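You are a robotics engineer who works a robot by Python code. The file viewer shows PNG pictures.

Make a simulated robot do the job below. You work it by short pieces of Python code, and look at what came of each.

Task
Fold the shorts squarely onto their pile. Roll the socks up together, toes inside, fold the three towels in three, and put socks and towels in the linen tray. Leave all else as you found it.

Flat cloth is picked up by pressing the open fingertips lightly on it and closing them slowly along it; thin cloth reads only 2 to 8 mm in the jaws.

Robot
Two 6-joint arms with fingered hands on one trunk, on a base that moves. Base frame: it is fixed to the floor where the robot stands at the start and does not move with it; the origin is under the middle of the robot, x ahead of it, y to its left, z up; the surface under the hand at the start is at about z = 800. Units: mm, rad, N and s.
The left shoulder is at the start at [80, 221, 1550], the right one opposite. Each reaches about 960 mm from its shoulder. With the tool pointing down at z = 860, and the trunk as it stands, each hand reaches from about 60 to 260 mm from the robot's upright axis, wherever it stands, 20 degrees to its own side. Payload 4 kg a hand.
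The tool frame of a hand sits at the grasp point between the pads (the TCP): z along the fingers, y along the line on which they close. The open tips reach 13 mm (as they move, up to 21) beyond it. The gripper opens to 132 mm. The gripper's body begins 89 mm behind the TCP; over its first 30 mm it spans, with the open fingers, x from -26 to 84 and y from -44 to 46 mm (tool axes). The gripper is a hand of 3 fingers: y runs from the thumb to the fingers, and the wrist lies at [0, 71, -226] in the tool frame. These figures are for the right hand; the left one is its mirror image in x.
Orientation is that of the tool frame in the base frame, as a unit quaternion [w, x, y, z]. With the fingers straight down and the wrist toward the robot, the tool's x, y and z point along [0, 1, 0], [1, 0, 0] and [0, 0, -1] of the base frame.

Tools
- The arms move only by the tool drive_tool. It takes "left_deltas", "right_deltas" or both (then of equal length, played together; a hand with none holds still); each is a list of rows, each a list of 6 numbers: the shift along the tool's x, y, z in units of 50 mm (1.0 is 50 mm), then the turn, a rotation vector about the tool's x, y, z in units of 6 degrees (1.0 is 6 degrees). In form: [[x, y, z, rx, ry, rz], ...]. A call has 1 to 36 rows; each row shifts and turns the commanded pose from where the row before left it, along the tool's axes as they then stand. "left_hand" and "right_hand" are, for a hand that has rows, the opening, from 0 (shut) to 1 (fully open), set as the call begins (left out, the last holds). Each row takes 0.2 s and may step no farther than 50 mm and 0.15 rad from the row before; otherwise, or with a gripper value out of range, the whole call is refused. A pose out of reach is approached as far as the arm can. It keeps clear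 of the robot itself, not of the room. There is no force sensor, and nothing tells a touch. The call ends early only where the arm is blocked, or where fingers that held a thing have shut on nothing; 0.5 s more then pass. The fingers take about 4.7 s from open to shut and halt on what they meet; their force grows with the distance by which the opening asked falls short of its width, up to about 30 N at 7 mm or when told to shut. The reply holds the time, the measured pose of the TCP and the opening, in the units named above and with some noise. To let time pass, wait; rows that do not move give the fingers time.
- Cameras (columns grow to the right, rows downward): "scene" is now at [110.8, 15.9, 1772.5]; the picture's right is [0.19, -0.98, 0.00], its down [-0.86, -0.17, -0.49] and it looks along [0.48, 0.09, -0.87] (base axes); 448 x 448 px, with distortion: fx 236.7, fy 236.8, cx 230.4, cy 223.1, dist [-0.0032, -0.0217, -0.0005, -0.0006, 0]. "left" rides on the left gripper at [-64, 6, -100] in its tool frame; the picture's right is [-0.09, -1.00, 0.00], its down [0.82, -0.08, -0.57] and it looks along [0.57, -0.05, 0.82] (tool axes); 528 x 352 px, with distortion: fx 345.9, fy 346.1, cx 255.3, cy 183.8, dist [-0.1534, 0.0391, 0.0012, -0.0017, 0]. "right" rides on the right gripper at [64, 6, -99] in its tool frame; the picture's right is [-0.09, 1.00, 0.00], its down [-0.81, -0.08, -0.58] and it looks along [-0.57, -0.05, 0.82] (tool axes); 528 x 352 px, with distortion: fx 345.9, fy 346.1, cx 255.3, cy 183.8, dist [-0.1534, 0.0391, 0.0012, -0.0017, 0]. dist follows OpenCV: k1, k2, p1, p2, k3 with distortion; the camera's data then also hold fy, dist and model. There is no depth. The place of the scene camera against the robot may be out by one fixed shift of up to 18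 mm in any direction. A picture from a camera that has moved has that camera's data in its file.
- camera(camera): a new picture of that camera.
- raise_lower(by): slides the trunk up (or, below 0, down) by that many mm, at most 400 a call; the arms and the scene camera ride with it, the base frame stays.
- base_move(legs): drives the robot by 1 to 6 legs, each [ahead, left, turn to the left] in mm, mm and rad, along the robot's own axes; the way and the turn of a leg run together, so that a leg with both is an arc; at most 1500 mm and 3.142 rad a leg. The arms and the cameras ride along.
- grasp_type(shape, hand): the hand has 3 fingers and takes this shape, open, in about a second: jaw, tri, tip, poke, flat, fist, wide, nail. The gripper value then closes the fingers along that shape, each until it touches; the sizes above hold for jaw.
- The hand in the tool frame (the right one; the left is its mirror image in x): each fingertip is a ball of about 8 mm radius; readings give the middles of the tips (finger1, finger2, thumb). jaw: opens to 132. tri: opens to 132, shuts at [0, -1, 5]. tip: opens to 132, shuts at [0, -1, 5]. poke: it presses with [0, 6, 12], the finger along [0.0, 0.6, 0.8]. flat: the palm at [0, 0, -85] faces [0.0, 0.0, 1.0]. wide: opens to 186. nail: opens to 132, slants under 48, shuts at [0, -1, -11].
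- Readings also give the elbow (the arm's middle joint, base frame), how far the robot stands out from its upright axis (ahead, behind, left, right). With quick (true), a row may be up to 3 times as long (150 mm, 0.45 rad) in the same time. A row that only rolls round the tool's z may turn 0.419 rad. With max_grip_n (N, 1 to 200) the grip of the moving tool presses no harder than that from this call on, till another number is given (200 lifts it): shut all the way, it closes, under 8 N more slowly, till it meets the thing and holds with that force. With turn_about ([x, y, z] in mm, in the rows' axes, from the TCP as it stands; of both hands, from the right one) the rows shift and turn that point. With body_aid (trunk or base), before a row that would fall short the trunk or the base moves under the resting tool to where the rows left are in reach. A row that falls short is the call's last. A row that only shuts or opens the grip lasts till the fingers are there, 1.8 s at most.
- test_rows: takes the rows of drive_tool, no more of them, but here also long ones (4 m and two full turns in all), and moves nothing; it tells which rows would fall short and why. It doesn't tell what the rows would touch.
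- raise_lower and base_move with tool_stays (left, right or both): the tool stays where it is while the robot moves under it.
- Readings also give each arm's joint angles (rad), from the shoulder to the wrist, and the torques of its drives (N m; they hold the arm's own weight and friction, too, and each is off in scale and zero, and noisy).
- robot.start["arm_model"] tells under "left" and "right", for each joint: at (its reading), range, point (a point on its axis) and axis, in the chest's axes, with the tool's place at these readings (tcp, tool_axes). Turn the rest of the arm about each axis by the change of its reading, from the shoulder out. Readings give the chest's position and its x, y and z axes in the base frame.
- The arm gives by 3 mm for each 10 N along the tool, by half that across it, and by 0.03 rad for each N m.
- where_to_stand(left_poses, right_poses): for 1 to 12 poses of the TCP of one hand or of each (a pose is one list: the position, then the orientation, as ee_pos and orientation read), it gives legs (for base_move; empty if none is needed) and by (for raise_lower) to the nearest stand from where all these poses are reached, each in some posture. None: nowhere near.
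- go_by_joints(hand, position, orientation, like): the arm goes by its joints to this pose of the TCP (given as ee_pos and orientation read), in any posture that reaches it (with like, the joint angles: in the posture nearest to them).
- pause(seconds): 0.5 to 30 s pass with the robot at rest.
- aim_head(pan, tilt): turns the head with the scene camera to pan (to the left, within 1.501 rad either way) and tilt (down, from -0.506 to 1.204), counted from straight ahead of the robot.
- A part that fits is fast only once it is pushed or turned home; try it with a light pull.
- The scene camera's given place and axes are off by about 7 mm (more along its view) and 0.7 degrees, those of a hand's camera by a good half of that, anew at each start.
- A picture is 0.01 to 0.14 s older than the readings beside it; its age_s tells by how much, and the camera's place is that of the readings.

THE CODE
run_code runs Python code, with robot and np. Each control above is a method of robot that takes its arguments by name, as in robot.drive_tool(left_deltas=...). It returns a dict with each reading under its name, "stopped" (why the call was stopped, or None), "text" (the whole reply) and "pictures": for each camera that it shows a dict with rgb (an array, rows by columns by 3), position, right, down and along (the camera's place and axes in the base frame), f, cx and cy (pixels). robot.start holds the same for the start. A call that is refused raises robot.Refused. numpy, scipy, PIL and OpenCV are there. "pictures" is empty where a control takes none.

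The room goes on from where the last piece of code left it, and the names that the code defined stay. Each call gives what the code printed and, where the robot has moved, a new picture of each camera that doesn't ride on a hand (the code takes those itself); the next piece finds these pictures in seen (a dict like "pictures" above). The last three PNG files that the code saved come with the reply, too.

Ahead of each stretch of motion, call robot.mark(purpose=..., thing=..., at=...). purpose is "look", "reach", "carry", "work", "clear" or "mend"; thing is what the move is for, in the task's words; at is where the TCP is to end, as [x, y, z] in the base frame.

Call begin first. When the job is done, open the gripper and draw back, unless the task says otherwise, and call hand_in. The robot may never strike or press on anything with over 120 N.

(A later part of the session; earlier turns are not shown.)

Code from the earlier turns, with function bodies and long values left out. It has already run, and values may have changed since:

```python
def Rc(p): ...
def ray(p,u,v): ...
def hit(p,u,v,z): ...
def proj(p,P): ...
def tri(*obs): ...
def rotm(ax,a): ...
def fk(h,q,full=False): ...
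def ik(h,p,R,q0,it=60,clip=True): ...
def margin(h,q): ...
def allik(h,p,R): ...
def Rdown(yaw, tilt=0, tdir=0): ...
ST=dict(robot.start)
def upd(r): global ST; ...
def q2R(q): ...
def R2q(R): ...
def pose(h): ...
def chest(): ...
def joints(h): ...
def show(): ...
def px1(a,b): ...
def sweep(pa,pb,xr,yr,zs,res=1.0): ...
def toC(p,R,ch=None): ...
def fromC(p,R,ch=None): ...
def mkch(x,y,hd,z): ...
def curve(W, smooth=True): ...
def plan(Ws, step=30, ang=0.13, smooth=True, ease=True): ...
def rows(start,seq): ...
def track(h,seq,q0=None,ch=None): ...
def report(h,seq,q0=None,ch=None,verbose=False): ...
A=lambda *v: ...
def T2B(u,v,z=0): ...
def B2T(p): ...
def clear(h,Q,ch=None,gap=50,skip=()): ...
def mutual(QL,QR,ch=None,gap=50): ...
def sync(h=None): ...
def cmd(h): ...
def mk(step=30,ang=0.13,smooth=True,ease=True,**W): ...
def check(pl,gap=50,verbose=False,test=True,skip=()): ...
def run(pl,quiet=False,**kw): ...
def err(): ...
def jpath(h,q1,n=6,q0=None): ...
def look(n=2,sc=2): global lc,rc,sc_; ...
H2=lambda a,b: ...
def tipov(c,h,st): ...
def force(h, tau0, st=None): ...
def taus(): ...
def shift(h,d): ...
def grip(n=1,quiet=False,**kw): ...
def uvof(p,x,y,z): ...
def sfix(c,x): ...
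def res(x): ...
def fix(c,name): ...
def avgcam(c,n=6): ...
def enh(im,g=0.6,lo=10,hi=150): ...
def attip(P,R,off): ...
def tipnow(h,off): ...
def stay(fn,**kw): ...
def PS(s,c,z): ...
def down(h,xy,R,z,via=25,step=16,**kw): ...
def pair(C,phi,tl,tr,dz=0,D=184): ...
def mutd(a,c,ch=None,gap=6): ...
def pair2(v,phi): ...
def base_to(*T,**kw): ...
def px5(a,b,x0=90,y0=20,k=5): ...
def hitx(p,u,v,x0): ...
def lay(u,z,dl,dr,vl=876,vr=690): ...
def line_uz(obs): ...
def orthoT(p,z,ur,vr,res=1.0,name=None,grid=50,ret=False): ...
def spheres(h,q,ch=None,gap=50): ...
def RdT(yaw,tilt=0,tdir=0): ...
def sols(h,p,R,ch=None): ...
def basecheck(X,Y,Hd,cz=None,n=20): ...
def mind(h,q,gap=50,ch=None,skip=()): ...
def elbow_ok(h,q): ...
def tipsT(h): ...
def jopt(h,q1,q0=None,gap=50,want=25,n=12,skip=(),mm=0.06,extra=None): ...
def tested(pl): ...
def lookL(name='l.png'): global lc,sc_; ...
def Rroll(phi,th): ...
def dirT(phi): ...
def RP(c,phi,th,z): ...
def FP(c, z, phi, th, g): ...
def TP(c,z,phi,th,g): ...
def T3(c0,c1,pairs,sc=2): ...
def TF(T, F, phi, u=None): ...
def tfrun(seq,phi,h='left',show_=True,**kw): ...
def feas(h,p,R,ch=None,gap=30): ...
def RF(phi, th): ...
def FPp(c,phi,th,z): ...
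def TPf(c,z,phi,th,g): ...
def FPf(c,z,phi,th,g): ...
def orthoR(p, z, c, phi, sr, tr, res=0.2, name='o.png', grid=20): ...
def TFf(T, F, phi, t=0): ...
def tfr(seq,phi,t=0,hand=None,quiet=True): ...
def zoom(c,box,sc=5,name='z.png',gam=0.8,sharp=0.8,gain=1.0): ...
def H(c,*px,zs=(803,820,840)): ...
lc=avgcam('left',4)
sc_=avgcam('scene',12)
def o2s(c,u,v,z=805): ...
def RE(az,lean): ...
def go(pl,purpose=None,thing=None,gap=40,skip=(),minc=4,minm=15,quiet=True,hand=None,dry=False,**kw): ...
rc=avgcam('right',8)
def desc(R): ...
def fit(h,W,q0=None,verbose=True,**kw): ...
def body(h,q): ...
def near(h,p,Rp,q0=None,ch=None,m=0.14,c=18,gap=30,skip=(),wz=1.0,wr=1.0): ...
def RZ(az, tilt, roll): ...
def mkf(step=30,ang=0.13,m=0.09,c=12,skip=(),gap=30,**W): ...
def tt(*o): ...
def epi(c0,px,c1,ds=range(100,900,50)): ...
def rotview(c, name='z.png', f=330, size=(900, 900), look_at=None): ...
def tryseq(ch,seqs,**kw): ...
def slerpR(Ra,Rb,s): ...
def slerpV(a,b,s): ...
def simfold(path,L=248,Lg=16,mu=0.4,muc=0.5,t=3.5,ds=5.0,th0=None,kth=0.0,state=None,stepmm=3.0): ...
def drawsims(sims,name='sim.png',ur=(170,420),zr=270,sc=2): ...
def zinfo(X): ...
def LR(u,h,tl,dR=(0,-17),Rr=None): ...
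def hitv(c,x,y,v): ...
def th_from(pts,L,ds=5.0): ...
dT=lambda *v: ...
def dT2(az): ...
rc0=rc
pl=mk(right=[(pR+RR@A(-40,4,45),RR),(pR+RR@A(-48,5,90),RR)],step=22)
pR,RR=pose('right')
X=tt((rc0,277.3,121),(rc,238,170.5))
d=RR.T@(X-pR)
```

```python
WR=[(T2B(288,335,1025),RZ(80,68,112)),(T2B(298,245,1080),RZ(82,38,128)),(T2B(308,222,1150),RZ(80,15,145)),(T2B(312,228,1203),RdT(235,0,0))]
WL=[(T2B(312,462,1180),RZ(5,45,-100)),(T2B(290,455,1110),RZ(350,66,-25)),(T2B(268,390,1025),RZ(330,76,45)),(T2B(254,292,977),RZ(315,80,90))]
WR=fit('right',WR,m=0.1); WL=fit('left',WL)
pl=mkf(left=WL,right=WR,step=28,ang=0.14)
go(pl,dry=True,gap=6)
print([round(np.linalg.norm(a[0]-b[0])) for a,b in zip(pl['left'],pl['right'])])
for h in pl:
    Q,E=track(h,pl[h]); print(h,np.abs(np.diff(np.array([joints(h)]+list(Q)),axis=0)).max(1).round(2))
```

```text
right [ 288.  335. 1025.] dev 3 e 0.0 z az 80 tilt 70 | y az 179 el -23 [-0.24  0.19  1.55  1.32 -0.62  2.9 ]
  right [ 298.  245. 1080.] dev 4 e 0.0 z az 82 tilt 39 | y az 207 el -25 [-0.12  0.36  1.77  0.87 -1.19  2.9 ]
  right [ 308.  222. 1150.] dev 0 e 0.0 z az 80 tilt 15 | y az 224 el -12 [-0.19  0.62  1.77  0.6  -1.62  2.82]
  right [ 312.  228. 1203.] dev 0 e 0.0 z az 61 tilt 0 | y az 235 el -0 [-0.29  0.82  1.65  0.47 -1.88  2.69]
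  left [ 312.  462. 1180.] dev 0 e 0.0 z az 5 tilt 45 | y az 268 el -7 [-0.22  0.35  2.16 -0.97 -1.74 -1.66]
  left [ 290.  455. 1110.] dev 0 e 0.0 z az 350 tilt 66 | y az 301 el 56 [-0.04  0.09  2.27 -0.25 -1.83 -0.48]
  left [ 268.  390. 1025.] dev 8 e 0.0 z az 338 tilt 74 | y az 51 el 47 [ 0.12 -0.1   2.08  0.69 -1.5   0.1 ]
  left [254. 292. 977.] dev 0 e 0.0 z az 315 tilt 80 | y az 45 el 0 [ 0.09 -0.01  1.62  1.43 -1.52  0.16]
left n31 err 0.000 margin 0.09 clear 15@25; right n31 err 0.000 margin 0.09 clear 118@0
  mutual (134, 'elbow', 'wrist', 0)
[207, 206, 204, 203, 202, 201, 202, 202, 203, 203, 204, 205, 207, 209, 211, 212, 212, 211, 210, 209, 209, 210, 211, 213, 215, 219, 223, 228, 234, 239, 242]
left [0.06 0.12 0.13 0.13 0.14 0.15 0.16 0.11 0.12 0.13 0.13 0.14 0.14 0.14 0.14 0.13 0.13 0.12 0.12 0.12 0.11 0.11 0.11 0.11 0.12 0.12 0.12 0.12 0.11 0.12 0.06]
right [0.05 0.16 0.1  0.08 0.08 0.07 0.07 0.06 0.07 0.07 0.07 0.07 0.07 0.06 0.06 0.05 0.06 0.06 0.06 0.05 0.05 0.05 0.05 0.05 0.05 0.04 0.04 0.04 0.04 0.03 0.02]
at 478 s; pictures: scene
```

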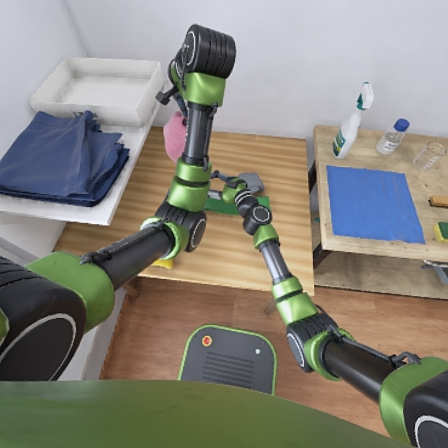

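```python
WR=[(T2B(288,335,1025),RZ(80,68,112)),(T2B(298,240,1085),RZ(82,38,128)),(T2B(306,215,1160),RZ(80,15,145)),(T2B(310,218,1218),RZ(55,4,180))]
WL=[(T2B(312,460,1180),RZ(5,45,-100)),(T2B(290,445,1115),RZ(355,66,-25)),(T2B(266,378,1038),RZ(342,76,45)),(T2B(250,280,994),RZ(322,80,90))]
WR=fit('right',WR,m=0.1,verbose=False); WL=fit('left',WL,verbose=False)
pl=mkf(left=WL,right=WR,step=28,ang=0.145)
print([round(np.linalg.norm(a[0]-b[0])) for a,b in zip(pl['left'],pl['right'])])
go(pl,'work','towels',gap=6,minc=12,hand='right')
look(1)
```

```text
[207, 205, 203, 201, 200, 200, 201, 201, 201, 202, 203, 204, 205, 207, 207, 207, 206, 205, 203, 203, 203, 204, 206, 208, 211, 216, 222, 229, 236, 240]
left n30 err 0.000 margin 0.09 clear 35@24; right n30 err 0.000 margin 0.09 clear 118@0
  mutual (134, 'elbow', 'wrist', 0)
at 485 s; pictures: scene, hands.png
```

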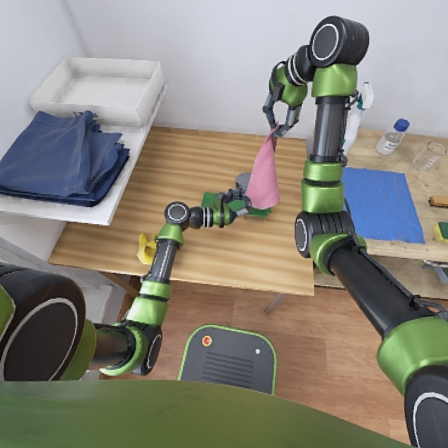

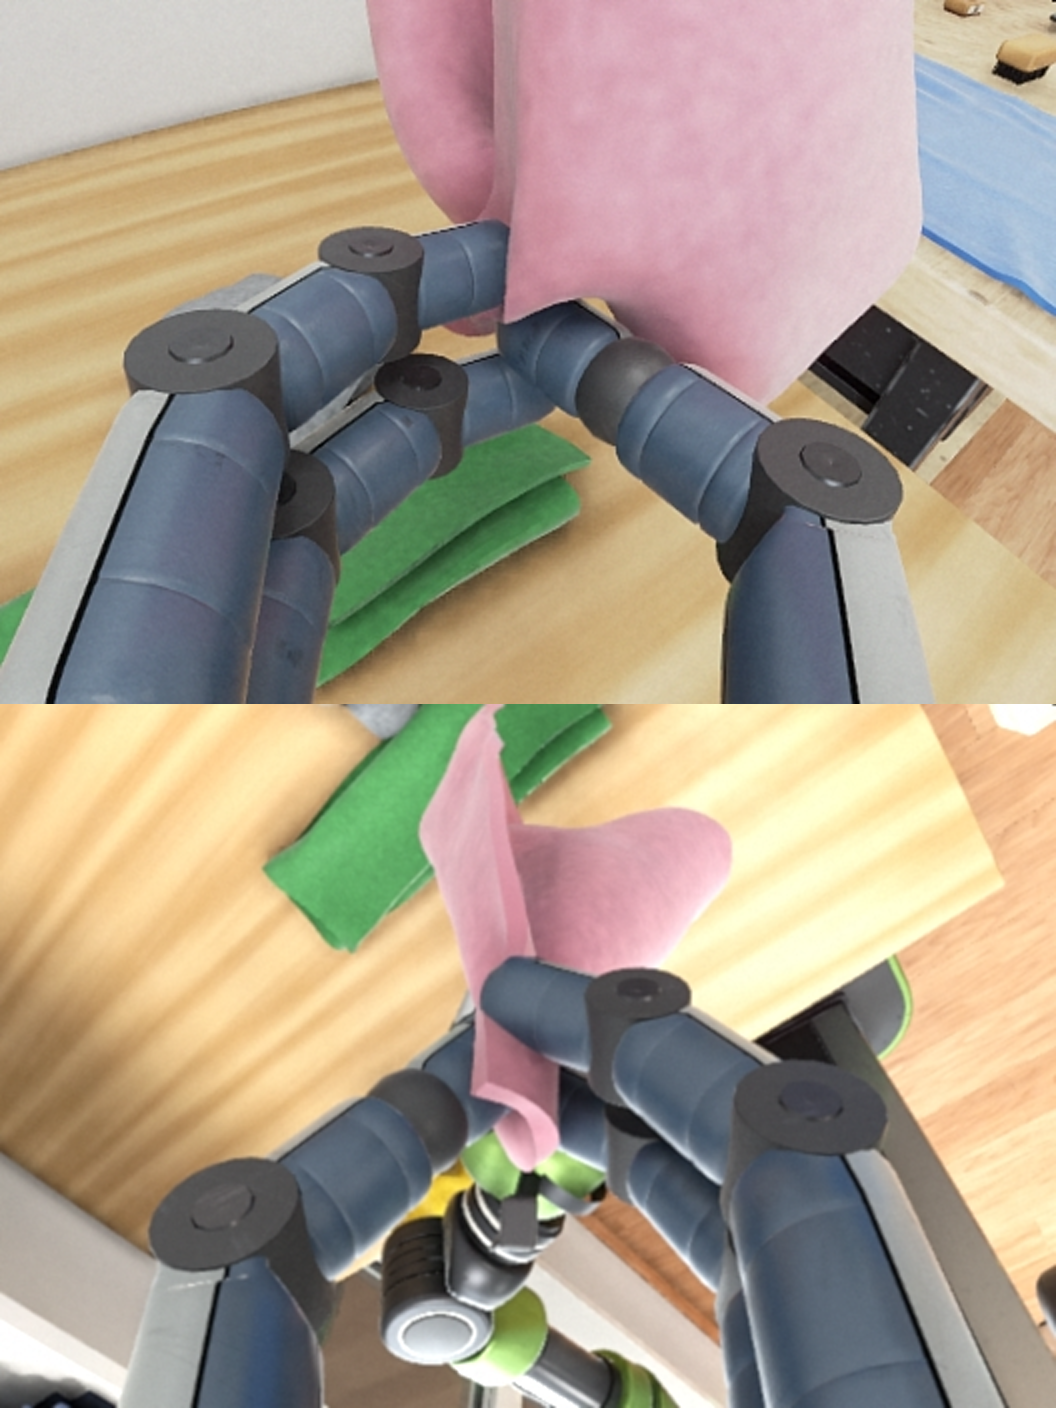

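```python
look(3); zoom(sc_,(190,90,320,250),6,'z2.png')
```

```text
at 485 s; pictures: hands.png, z2.png
```

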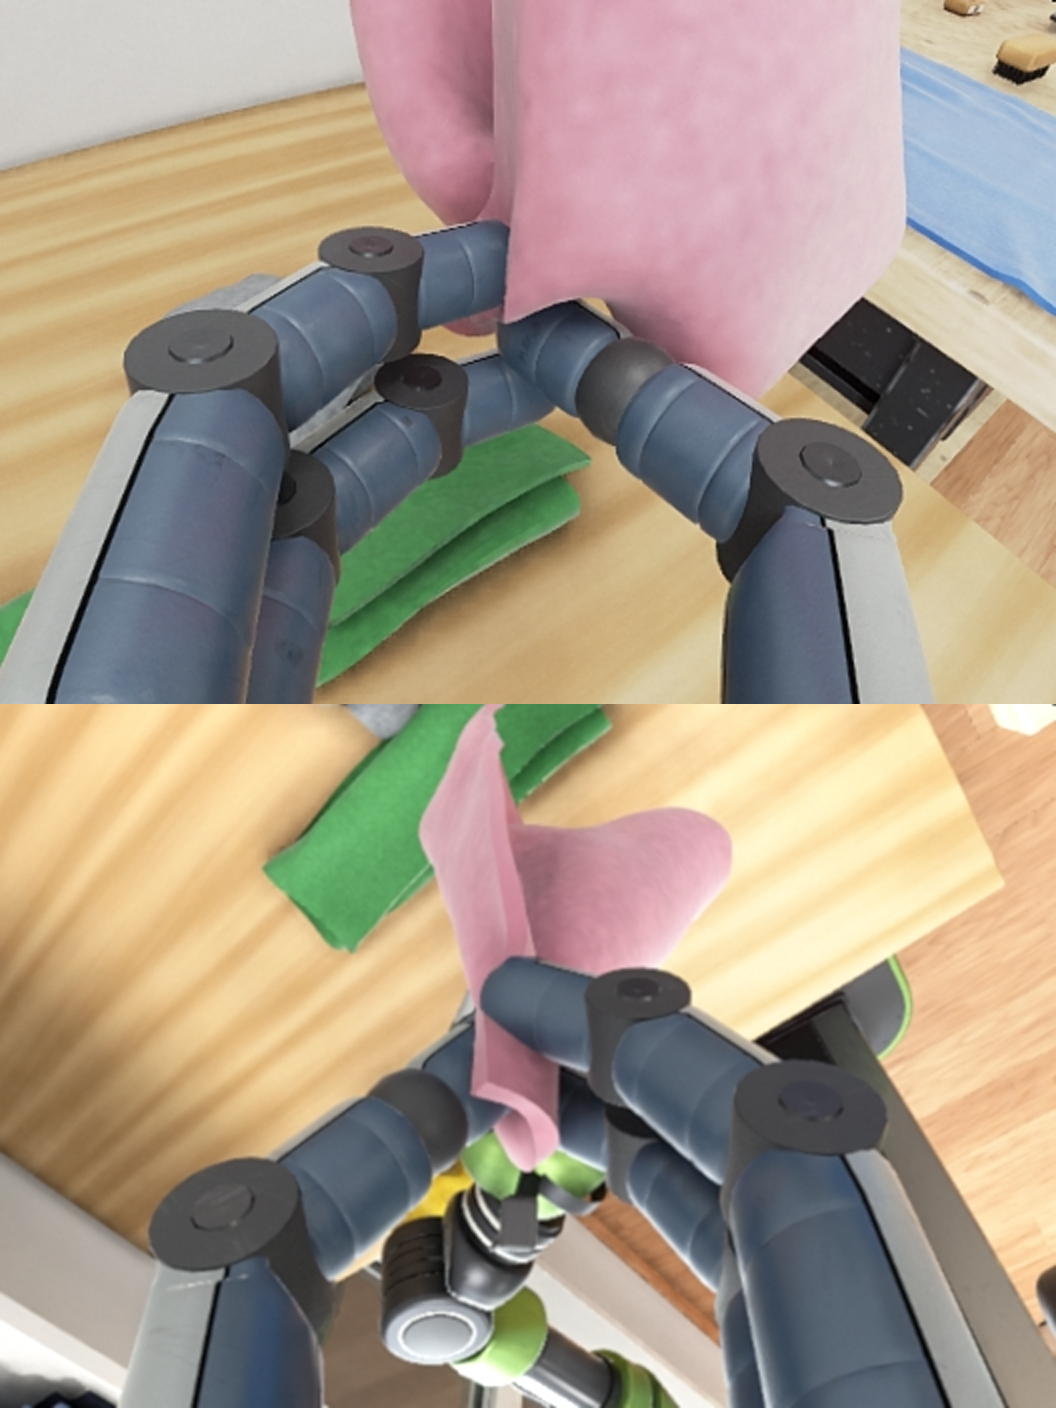

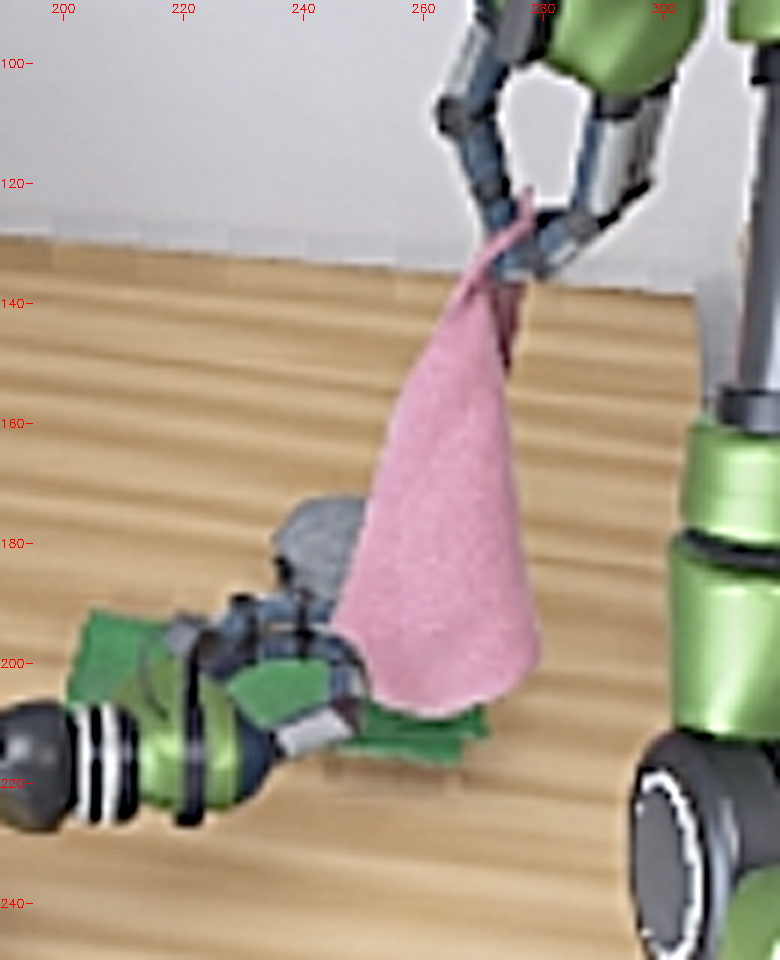

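```python
robot.mark(purpose='mend',thing='towels',at=[float(x) for x in cmd('left')[0]])
grip(1,quiet=True,left=0.28)
look(1)
```

```text
at 490 s; pictures: scene, hands.png
```

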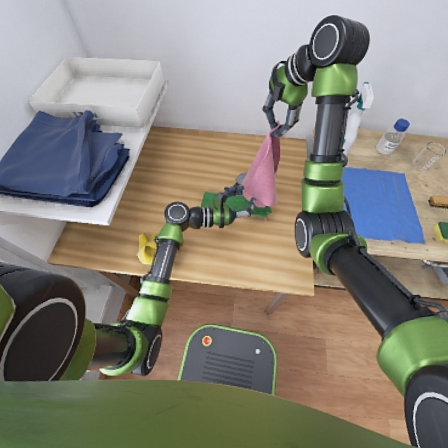

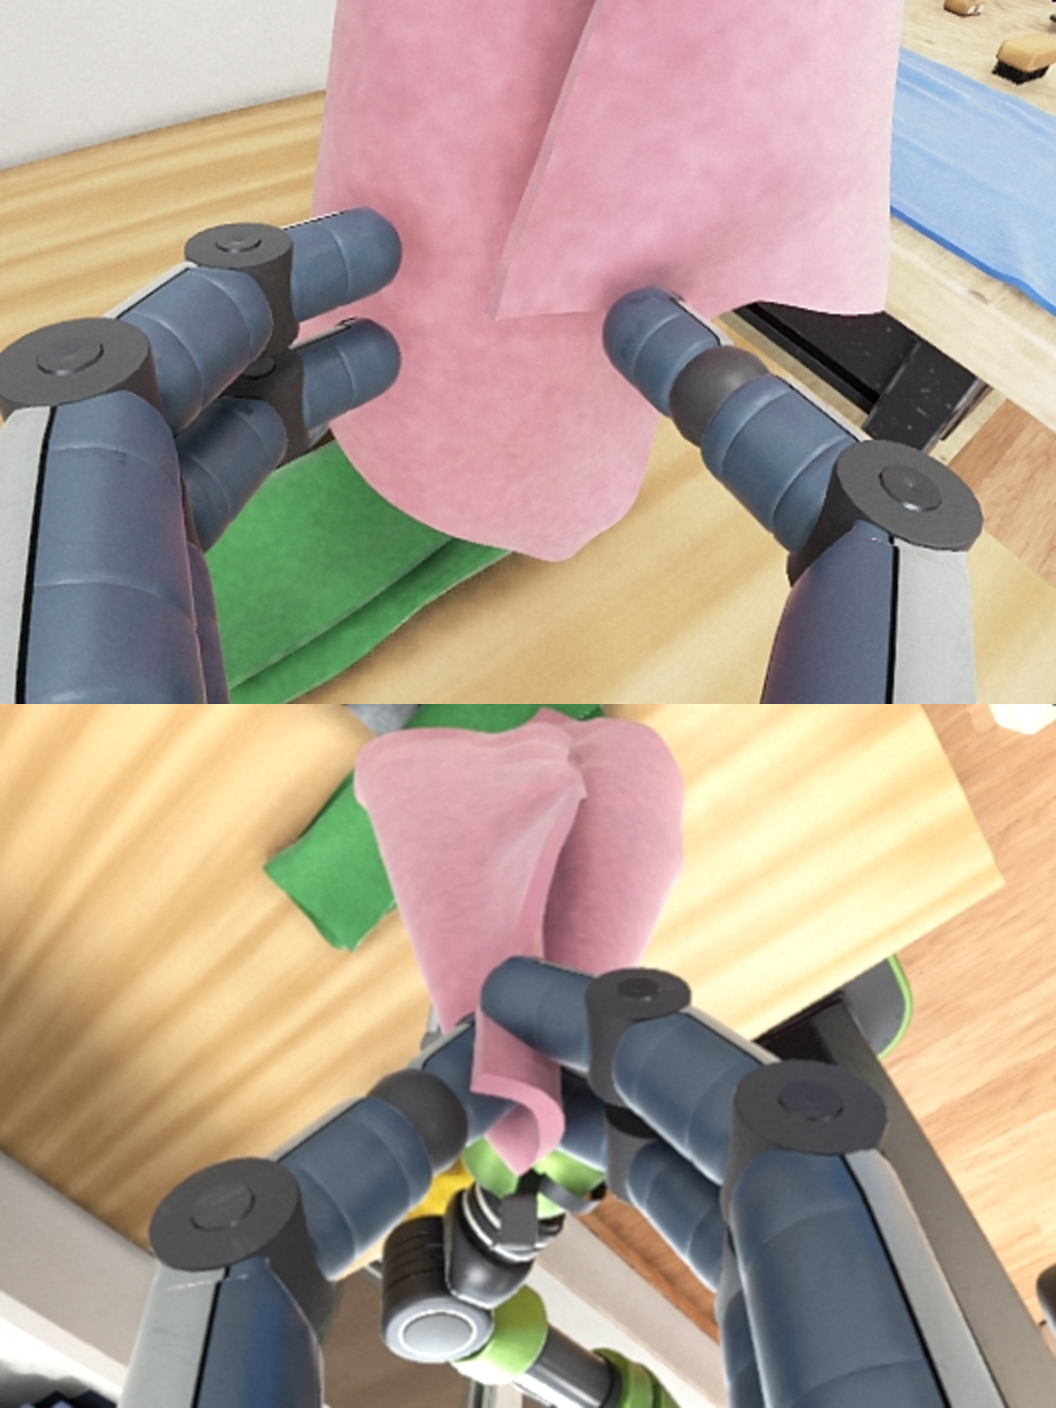

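```python
look(3); zoom(sc_,(190,90,320,250),6,'z2.png')
```

```text
at 492 s; pictures: hands.png, z2.png
```

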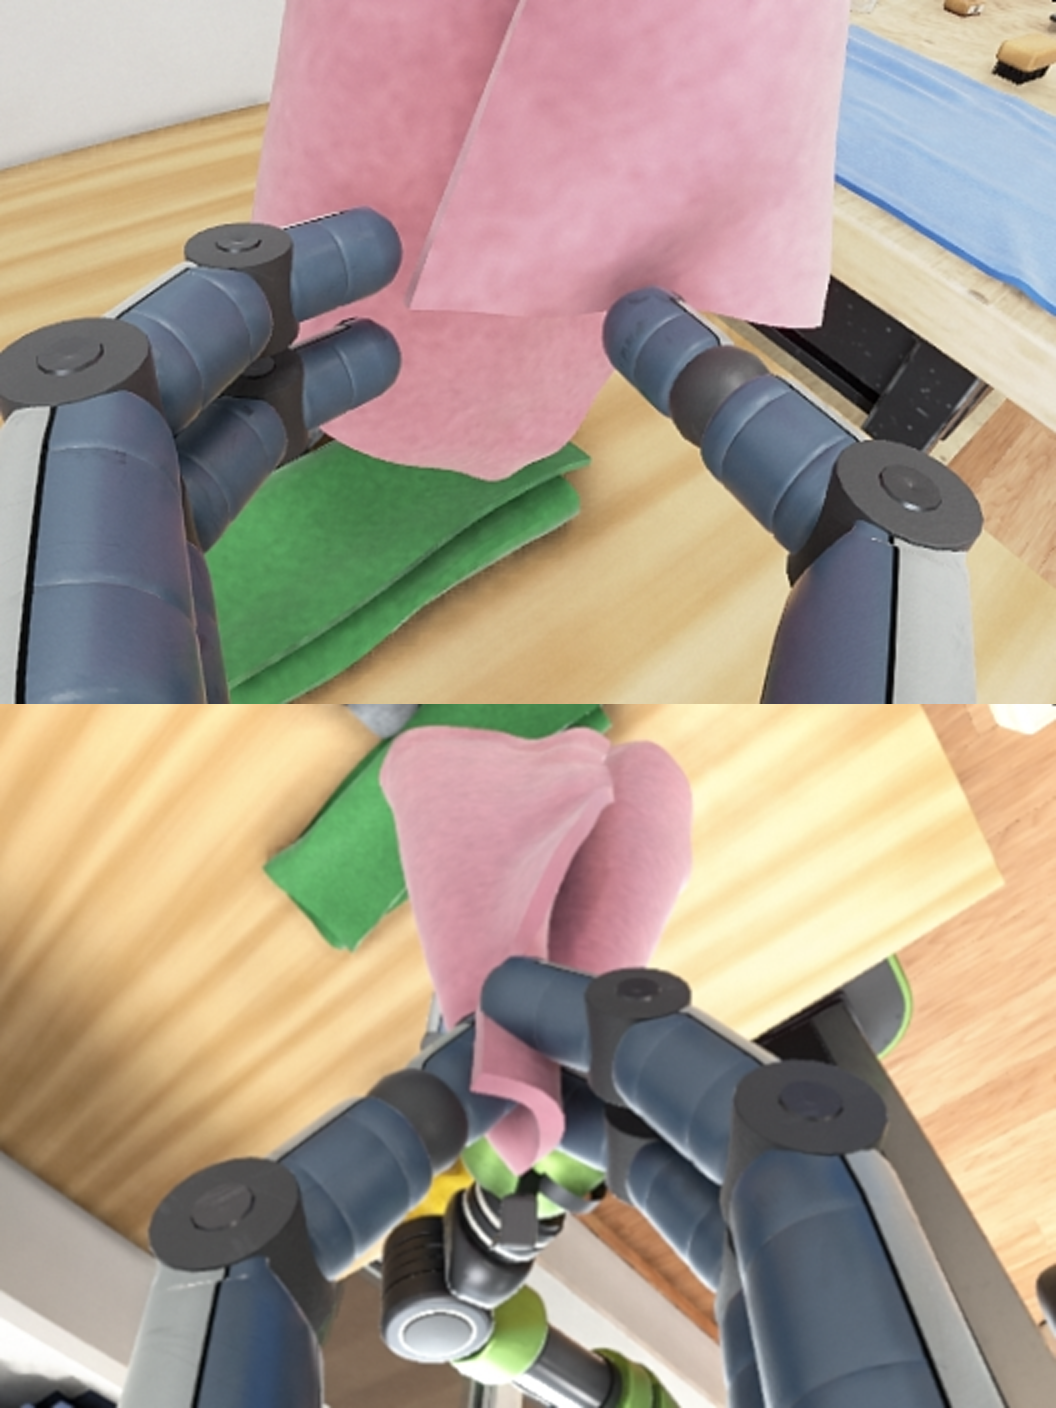

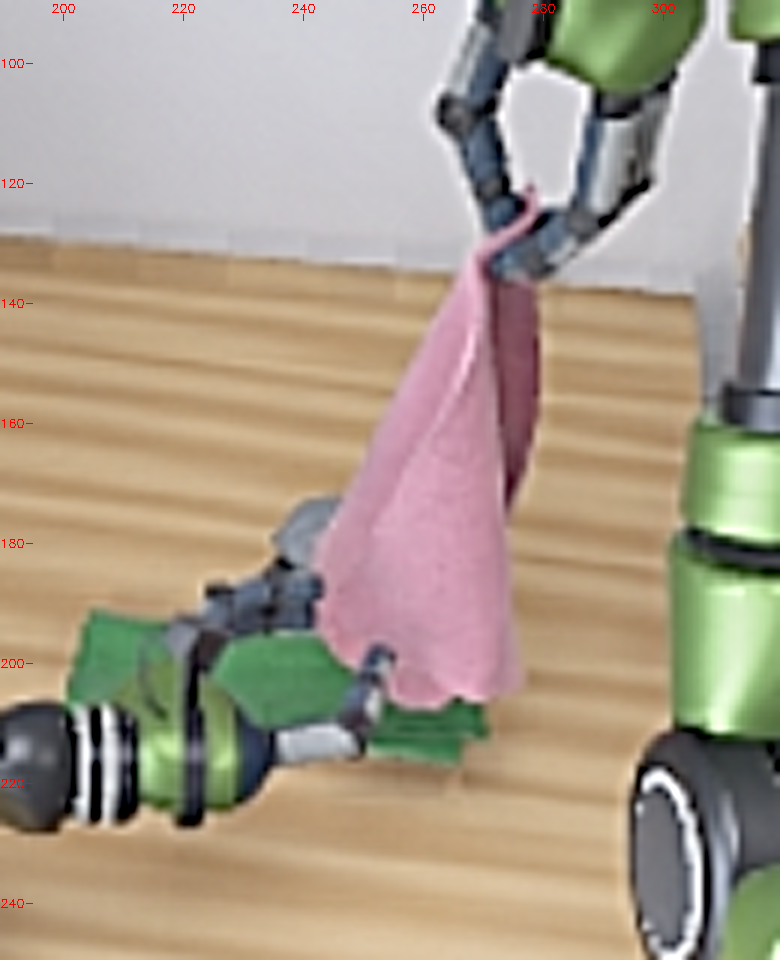

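```python
look(4); zoom(sc_,(225,150,295,220),13,'z2.png')
pL,RL=pose('left')
r=ray(lc,205,154); o=np.array(lc['position'])
for d in range(120,220,12):
    P=o+r*d; print(d,B2T(P).round(0),'tool',(RL.T@(P-pL)).round(0),'scene',proj(sc_,P)[0].round(1),'rc',proj(rc,P)[0].round(0),'toR %.0f'%np.linalg.norm(P-pose('right')[0]))
print(proj(sc_,[pL+RL@A(*t) for t in ST['left_fingertips']]))
```

```text
120 [260. 288. 997.] tool [-4. 14.  3.] scene [242.5 192.9] rc [252. 122.] toR 238
132 [268. 283. 990.] tool [ 2. 15. 13.] scene [243.9 192.5] rc [251. 111.] toR 242
144 [276. 279. 982.] tool [ 8. 16. 23.] scene [245.4 192.2] rc [250.  99.] toR 248
156 [284. 274. 974.] tool [14. 17. 34.] scene [246.8 191.8] rc [249.  88.] toR 253
168 [292. 269. 966.] tool [20. 18. 44.] scene [248.2 191.5] rc [248.  78.] toR 259
180 [300. 265. 958.] tool [27. 20. 54.] scene [249.5 191.2] rc [247.  67.] toR 266
192 [308. 260. 951.] tool [33. 21. 64.] scene [250.8 190.9] rc [246.  56.] toR 272
204 [316. 256. 943.] tool [39. 22. 75.] scene [252.1 190.5] rc [245.  46.] toR 280
216 [323. 251. 935.] tool [45. 23. 85.] scene [253.3 190.2] rc [244.  36.] toR 287
[[240.42 188.69]
 [239.45 193.52]
 [251.72 200.98]]
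at 492 s; pictures: hands.png, z2.png
```

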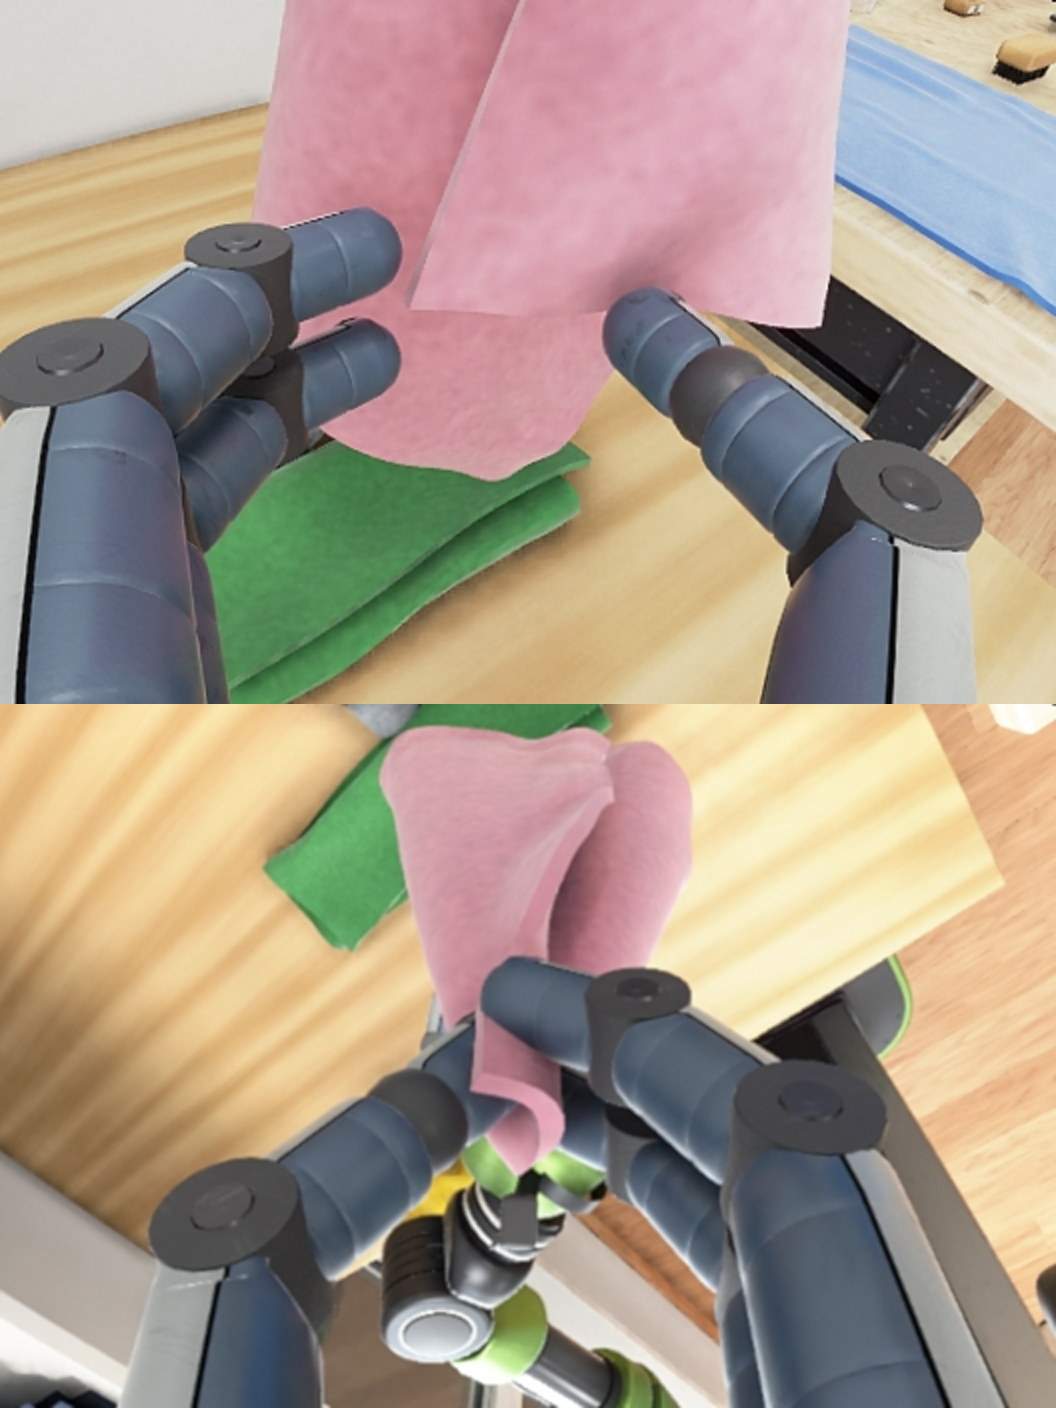

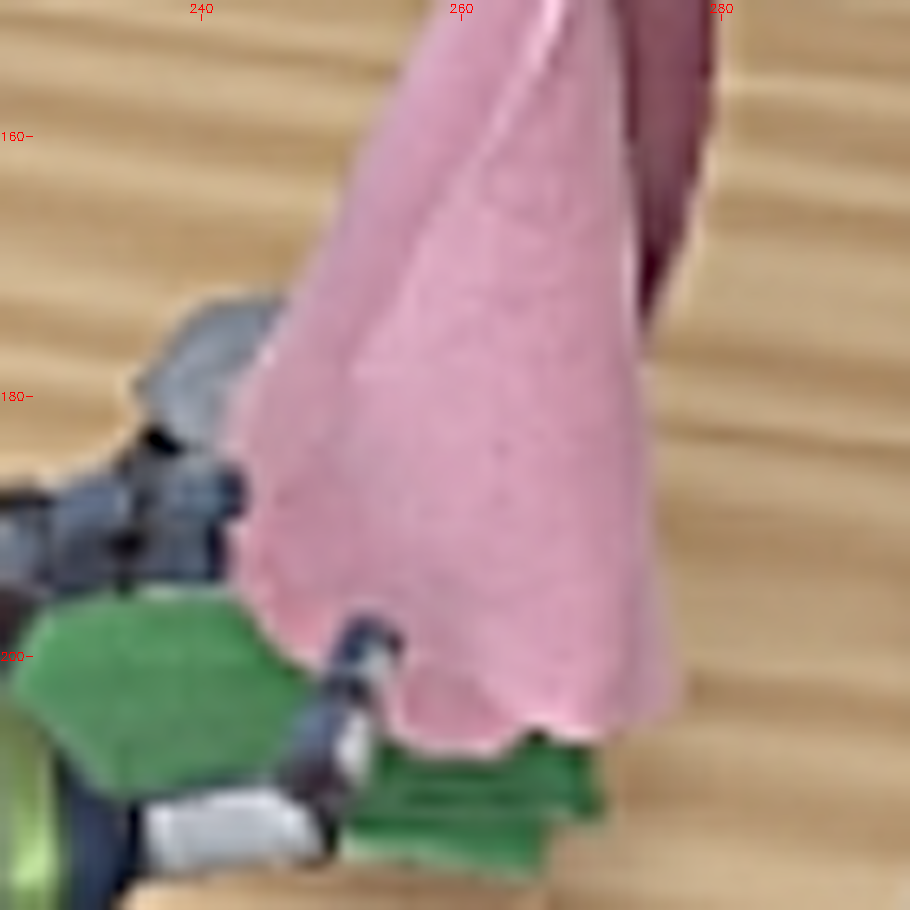

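```python
for ch in [None,mkch(107,-129,0.2,1500)]:
    for y in (265,280,295):
        q,R2,a,e=near('right',T2B(310,218,1218),RdT(y,0,0),joints('right'),ch,m=0.1); print('R',y,'dev %.0f'%a,desc(R2),q.round(2))
    for az,tl in [(300,80),(285,80),(270,80),(285,60),(270,60),(255,60)]:
        q,R2,a,e=near('left',T2B(275,280,985),RZ(az,tl,90),joints('left'),ch,m=0.1); print('L',az,tl,'dev %.0f e %.0f'%(a,e),desc(R2),q.round(2),'clr %.0f'%mind('left',q,30,ch))
```

```text
R 265 dev 12 z az 57 tilt 11 | y az 259 el -10 [-0.18  0.8   1.68  0.86 -1.91  2.4 ]
R 280 dev 20 z az 59 tilt 17 | y az 270 el -15 [-0.14  0.78  1.68  1.01 -1.91  2.26]
R 295 dev 29 z az 59 tilt 23 | y az 280 el -18 [-0.11  0.76  1.68  1.13 -1.91  2.11]
L 300 80 dev 0 e 0 z az 300 tilt 80 | y az 30 el 0 [ 0.1   0.21  1.39  1.44 -1.79  0.1 ] clr 55
L 285 80 dev 9 e 0 z az 294 tilt 80 | y az 23 el 1 [ 0.11  0.28  1.28  1.42 -1.91  0.03] clr 52
L 270 80 dev 23 e 0 z az 294 tilt 81 | y az 23 el 4 [ 0.11  0.28  1.28  1.4  -1.91 -0.02] clr 53
L 285 60 dev 12 e 0 z az 297 tilt 63 | y az 26 el 3 [ 0.06  0.26  1.5   1.23 -1.91  0.35] clr 52
L 270 60 dev 26 e 0 z az 297 tilt 67 | y az 24 el 8 [ 0.07  0.26  1.49  1.2  -1.91  0.21] clr 51
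L 255 60 dev 39 e 0 z az 297 tilt 70 | y az 21 el 15 [ 0.07  0.25  1.49  1.15 -1.91  0.05] clr 50
R 265 dev 3 z az 48 tilt 3 | y az 263 el -2 [-0.23  0.72  1.56  0.74 -1.91  2.24]
R 280 dev 13 z az 49 tilt 10 | y az 272 el -7 [-0.19  0.69  1.6   0.87 -1.91  2.09]
R 295 dev 22 z az 47 tilt 17 | y az 281 el -10 [-0.16  0.65  1.64  0.96 -1.91  1.94]
L 300 80 dev 0 e 0 z az 300 tilt 80 | y az 30 el 0 [ 0.1   0.26  1.05  1.38 -1.75 -0.18] clr 56
L 285 80 dev 4 e 0 z az 289 tilt 80 | y az 19 el 1 [ 0.11  0.42  0.82  1.28 -1.91 -0.32] clr 48
L 270 80 dev 18 e 0 z az 288 tilt 80 | y az 17 el 7 [ 0.11  0.43  0.82  1.21 -1.91 -0.42] clr 48
L 285 60 dev 6 e 0 z az 291 tilt 61 | y az 20 el 2 [ 0.06  0.34  1.16  1.11 -1.91  0.07] clr 49
L 270 60 dev 19 e 0 z az 291 tilt 63 | y az 16 el 9 [ 0.06  0.34  1.16  1.05 -1.91 -0.07] clr 48
L 255 60 dev 31 e 0 z az 289 tilt 66 | y az 11 el 18 [ 0.06  0.35  1.14  0.96 -1.91 -0.28] clr 46
at 492 s; pictures: none, as the robot has not moved
```

```python
WR=fit('right',[(T2B(312,218,1218),RdT(240,0,0)),(T2B(312,218,1220),RdT(295,0,0))],m=0.11)
WL=fit('left',[(T2B(220,303,996),RZ(314,80,90)),(T2B(215,310,992),RZ(300,80,90))],m=0.11)
pl=mkf(left=WL,right=WR,step=20,ang=0.1)
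go(pl,'reach','towels',gap=30,hand='left',left_hand=0.22)
look(1)
```

```text
right [ 312.  218. 1218.] dev 3 e 0.0 z az 48 tilt 2 | y az 239 el -2 [-0.25  0.83  1.68  0.55 -1.9   2.65]
  right [ 312.  218. 1220.] dev 29 e 0.0 z az 59 tilt 23 | y az 280 el -18 [-0.11  0.76  1.68  1.13 -1.9   2.11]
  left [220. 303. 996.] dev 0 e 0.0 z az 314 tilt 80 | y az 44 el 0 [ 0.13 -0.09  1.76  1.44 -1.59  0.21]
  left [215. 310. 992.] dev 0 e 0.0 z az 300 tilt 80 | y az 30 el 0 [ 0.18  0.05  1.6   1.46 -1.88  0.15]
left n11 err 0.000 margin 0.13 clear 27@10; right n11 err 0.000 margin 0.11 clear 227@10
  mutual (195, 'hand7', 'tip', 0)
at 498 s; pictures: scene, hands.png
```

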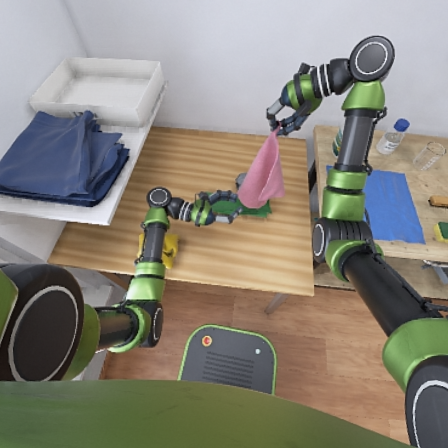

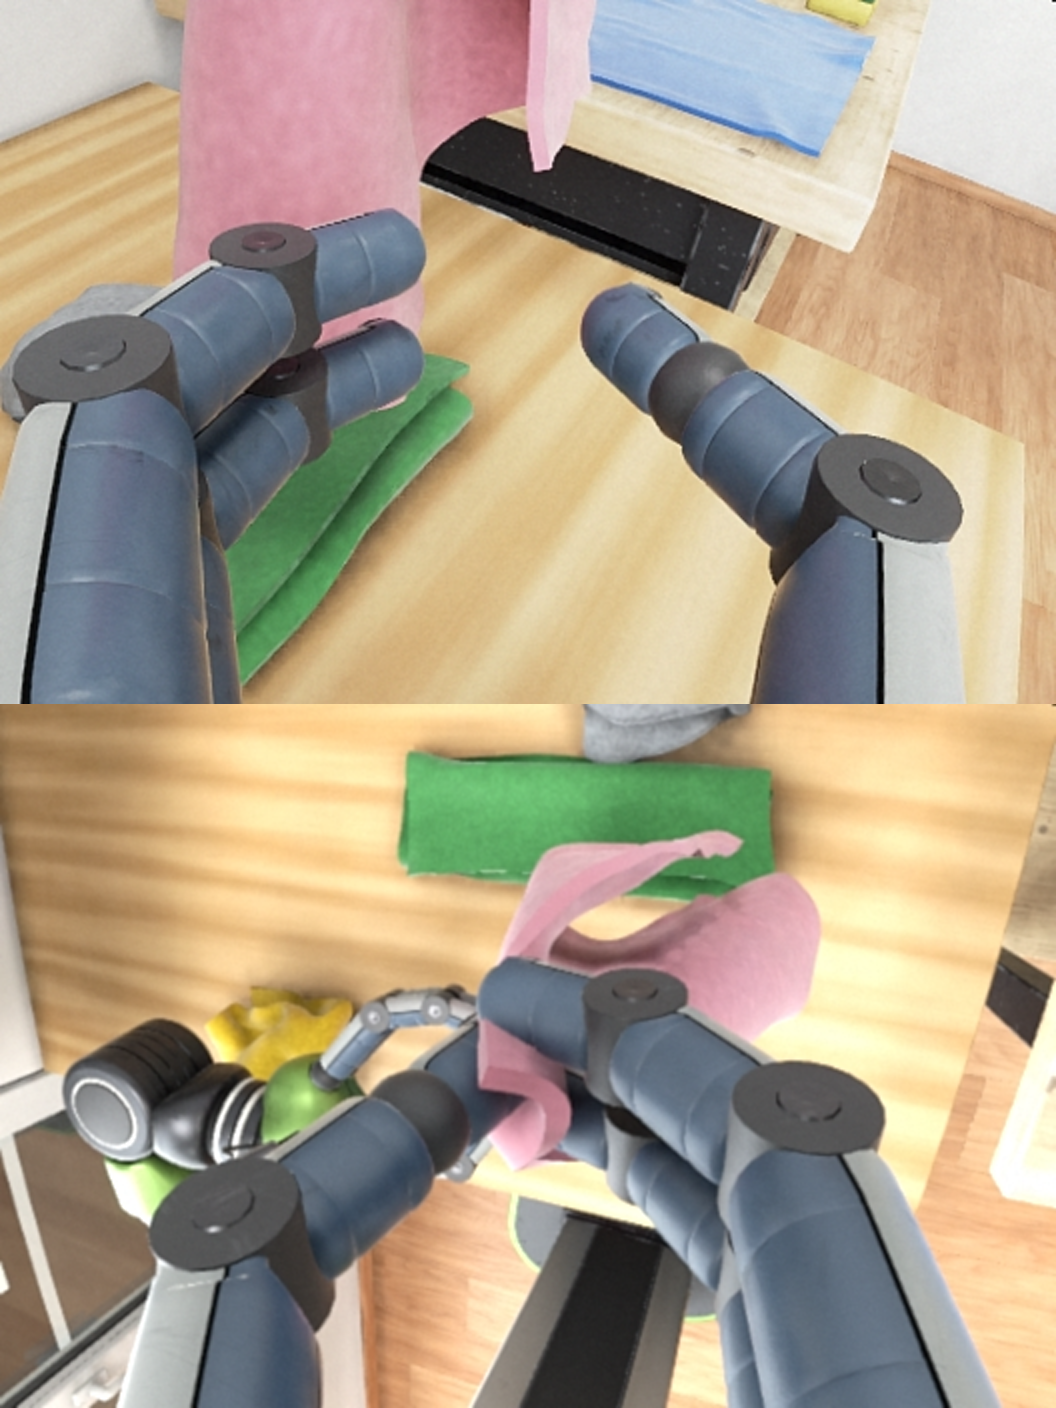

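```python
look(3); zoom(sc_,(200,110,310,240),7,'z2.png')
```

```text
at 499 s; pictures: hands.png, z2.png
```

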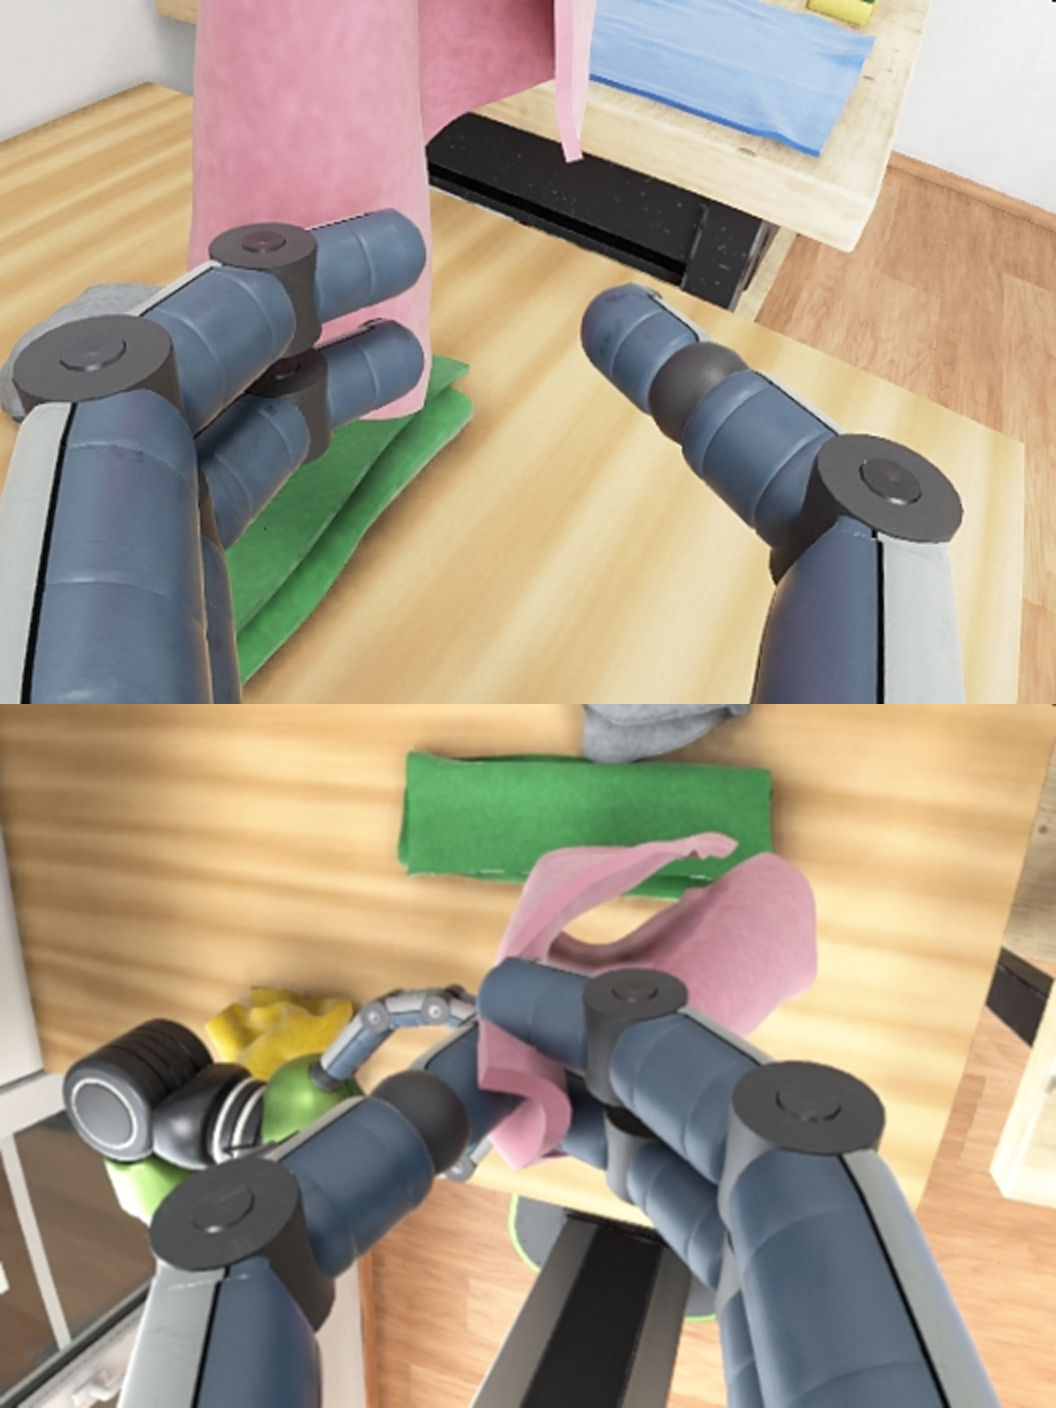

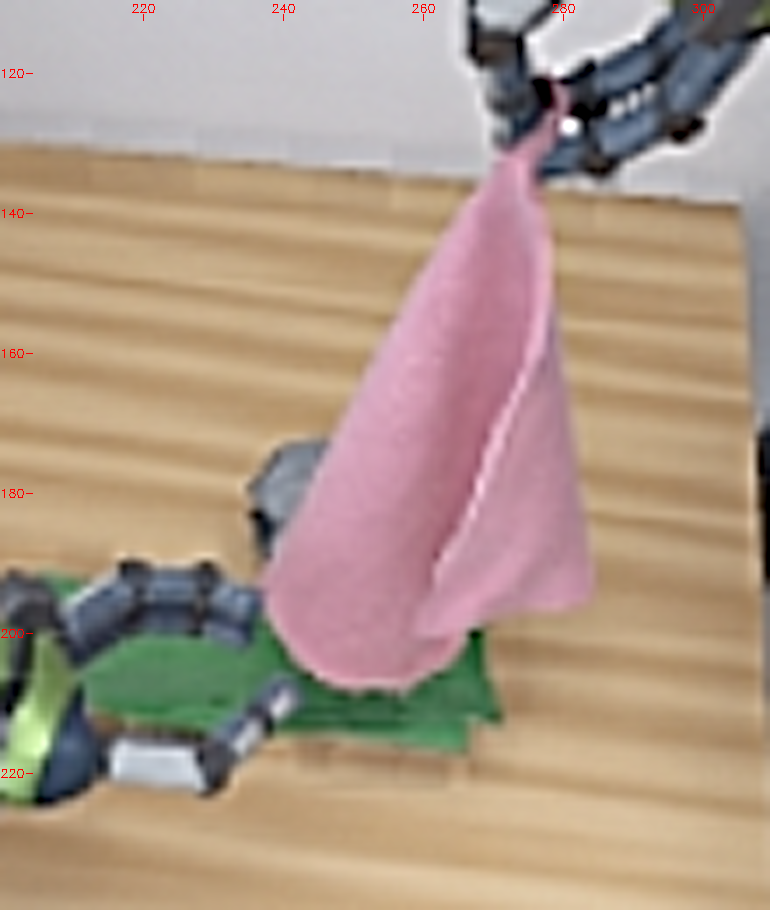

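```python
look(3); pL,RL=pose('left'); lc0=lc
zoom(lc,(230,0,330,110),6,'z.png')
X=tt((lc,286,80),(sc_,259,200.5)); print((RL.T@(X-pL)).round(1))
r=ray(lc,286,80); o=np.array(lc['position'])
for d in range(150,220,12):
    P=o+r*d; print(d,B2T(P).round(0),'tool',(RL.T@(P-pL)).round(0),'scene',proj(sc_,P)[0].round(1),'toR %.0f'%np.linalg.norm(P-pose('right')[0]))
print(proj(sc_,[pL+RL@A(*t) for t in ST['left_fingertips']]))
```

```text
[239. 231. 989.] [2.8, 2.8] dist to R tcp 243
[-10.2 -17.4  78.6]
150 [ 224.  261. 1005.] tool [-20. -15.  42.] scene [249.7 201.5] toR 237
162 [228. 251. 999.] tool [-16. -16.  54.] scene [252.6 201.7] toR 239
174 [233. 242. 994.] tool [-12. -18.  65.] scene [255.6 202. ] toR 242
186 [237. 232. 988.] tool [ -9. -19.  76.] scene [258.5 202.2] toR 245
198 [241. 222. 982.] tool [ -5. -21.  88.] scene [261.4 202.4] toR 249
210 [245. 212. 977.] tool [ -2. -22.  99.] scene [264.2 202.6] toR 253
[[234.25 196.73]
 [233.3  201.28]
 [239.3  209.83]]
at 499 s; pictures: hands.png, z.png
```

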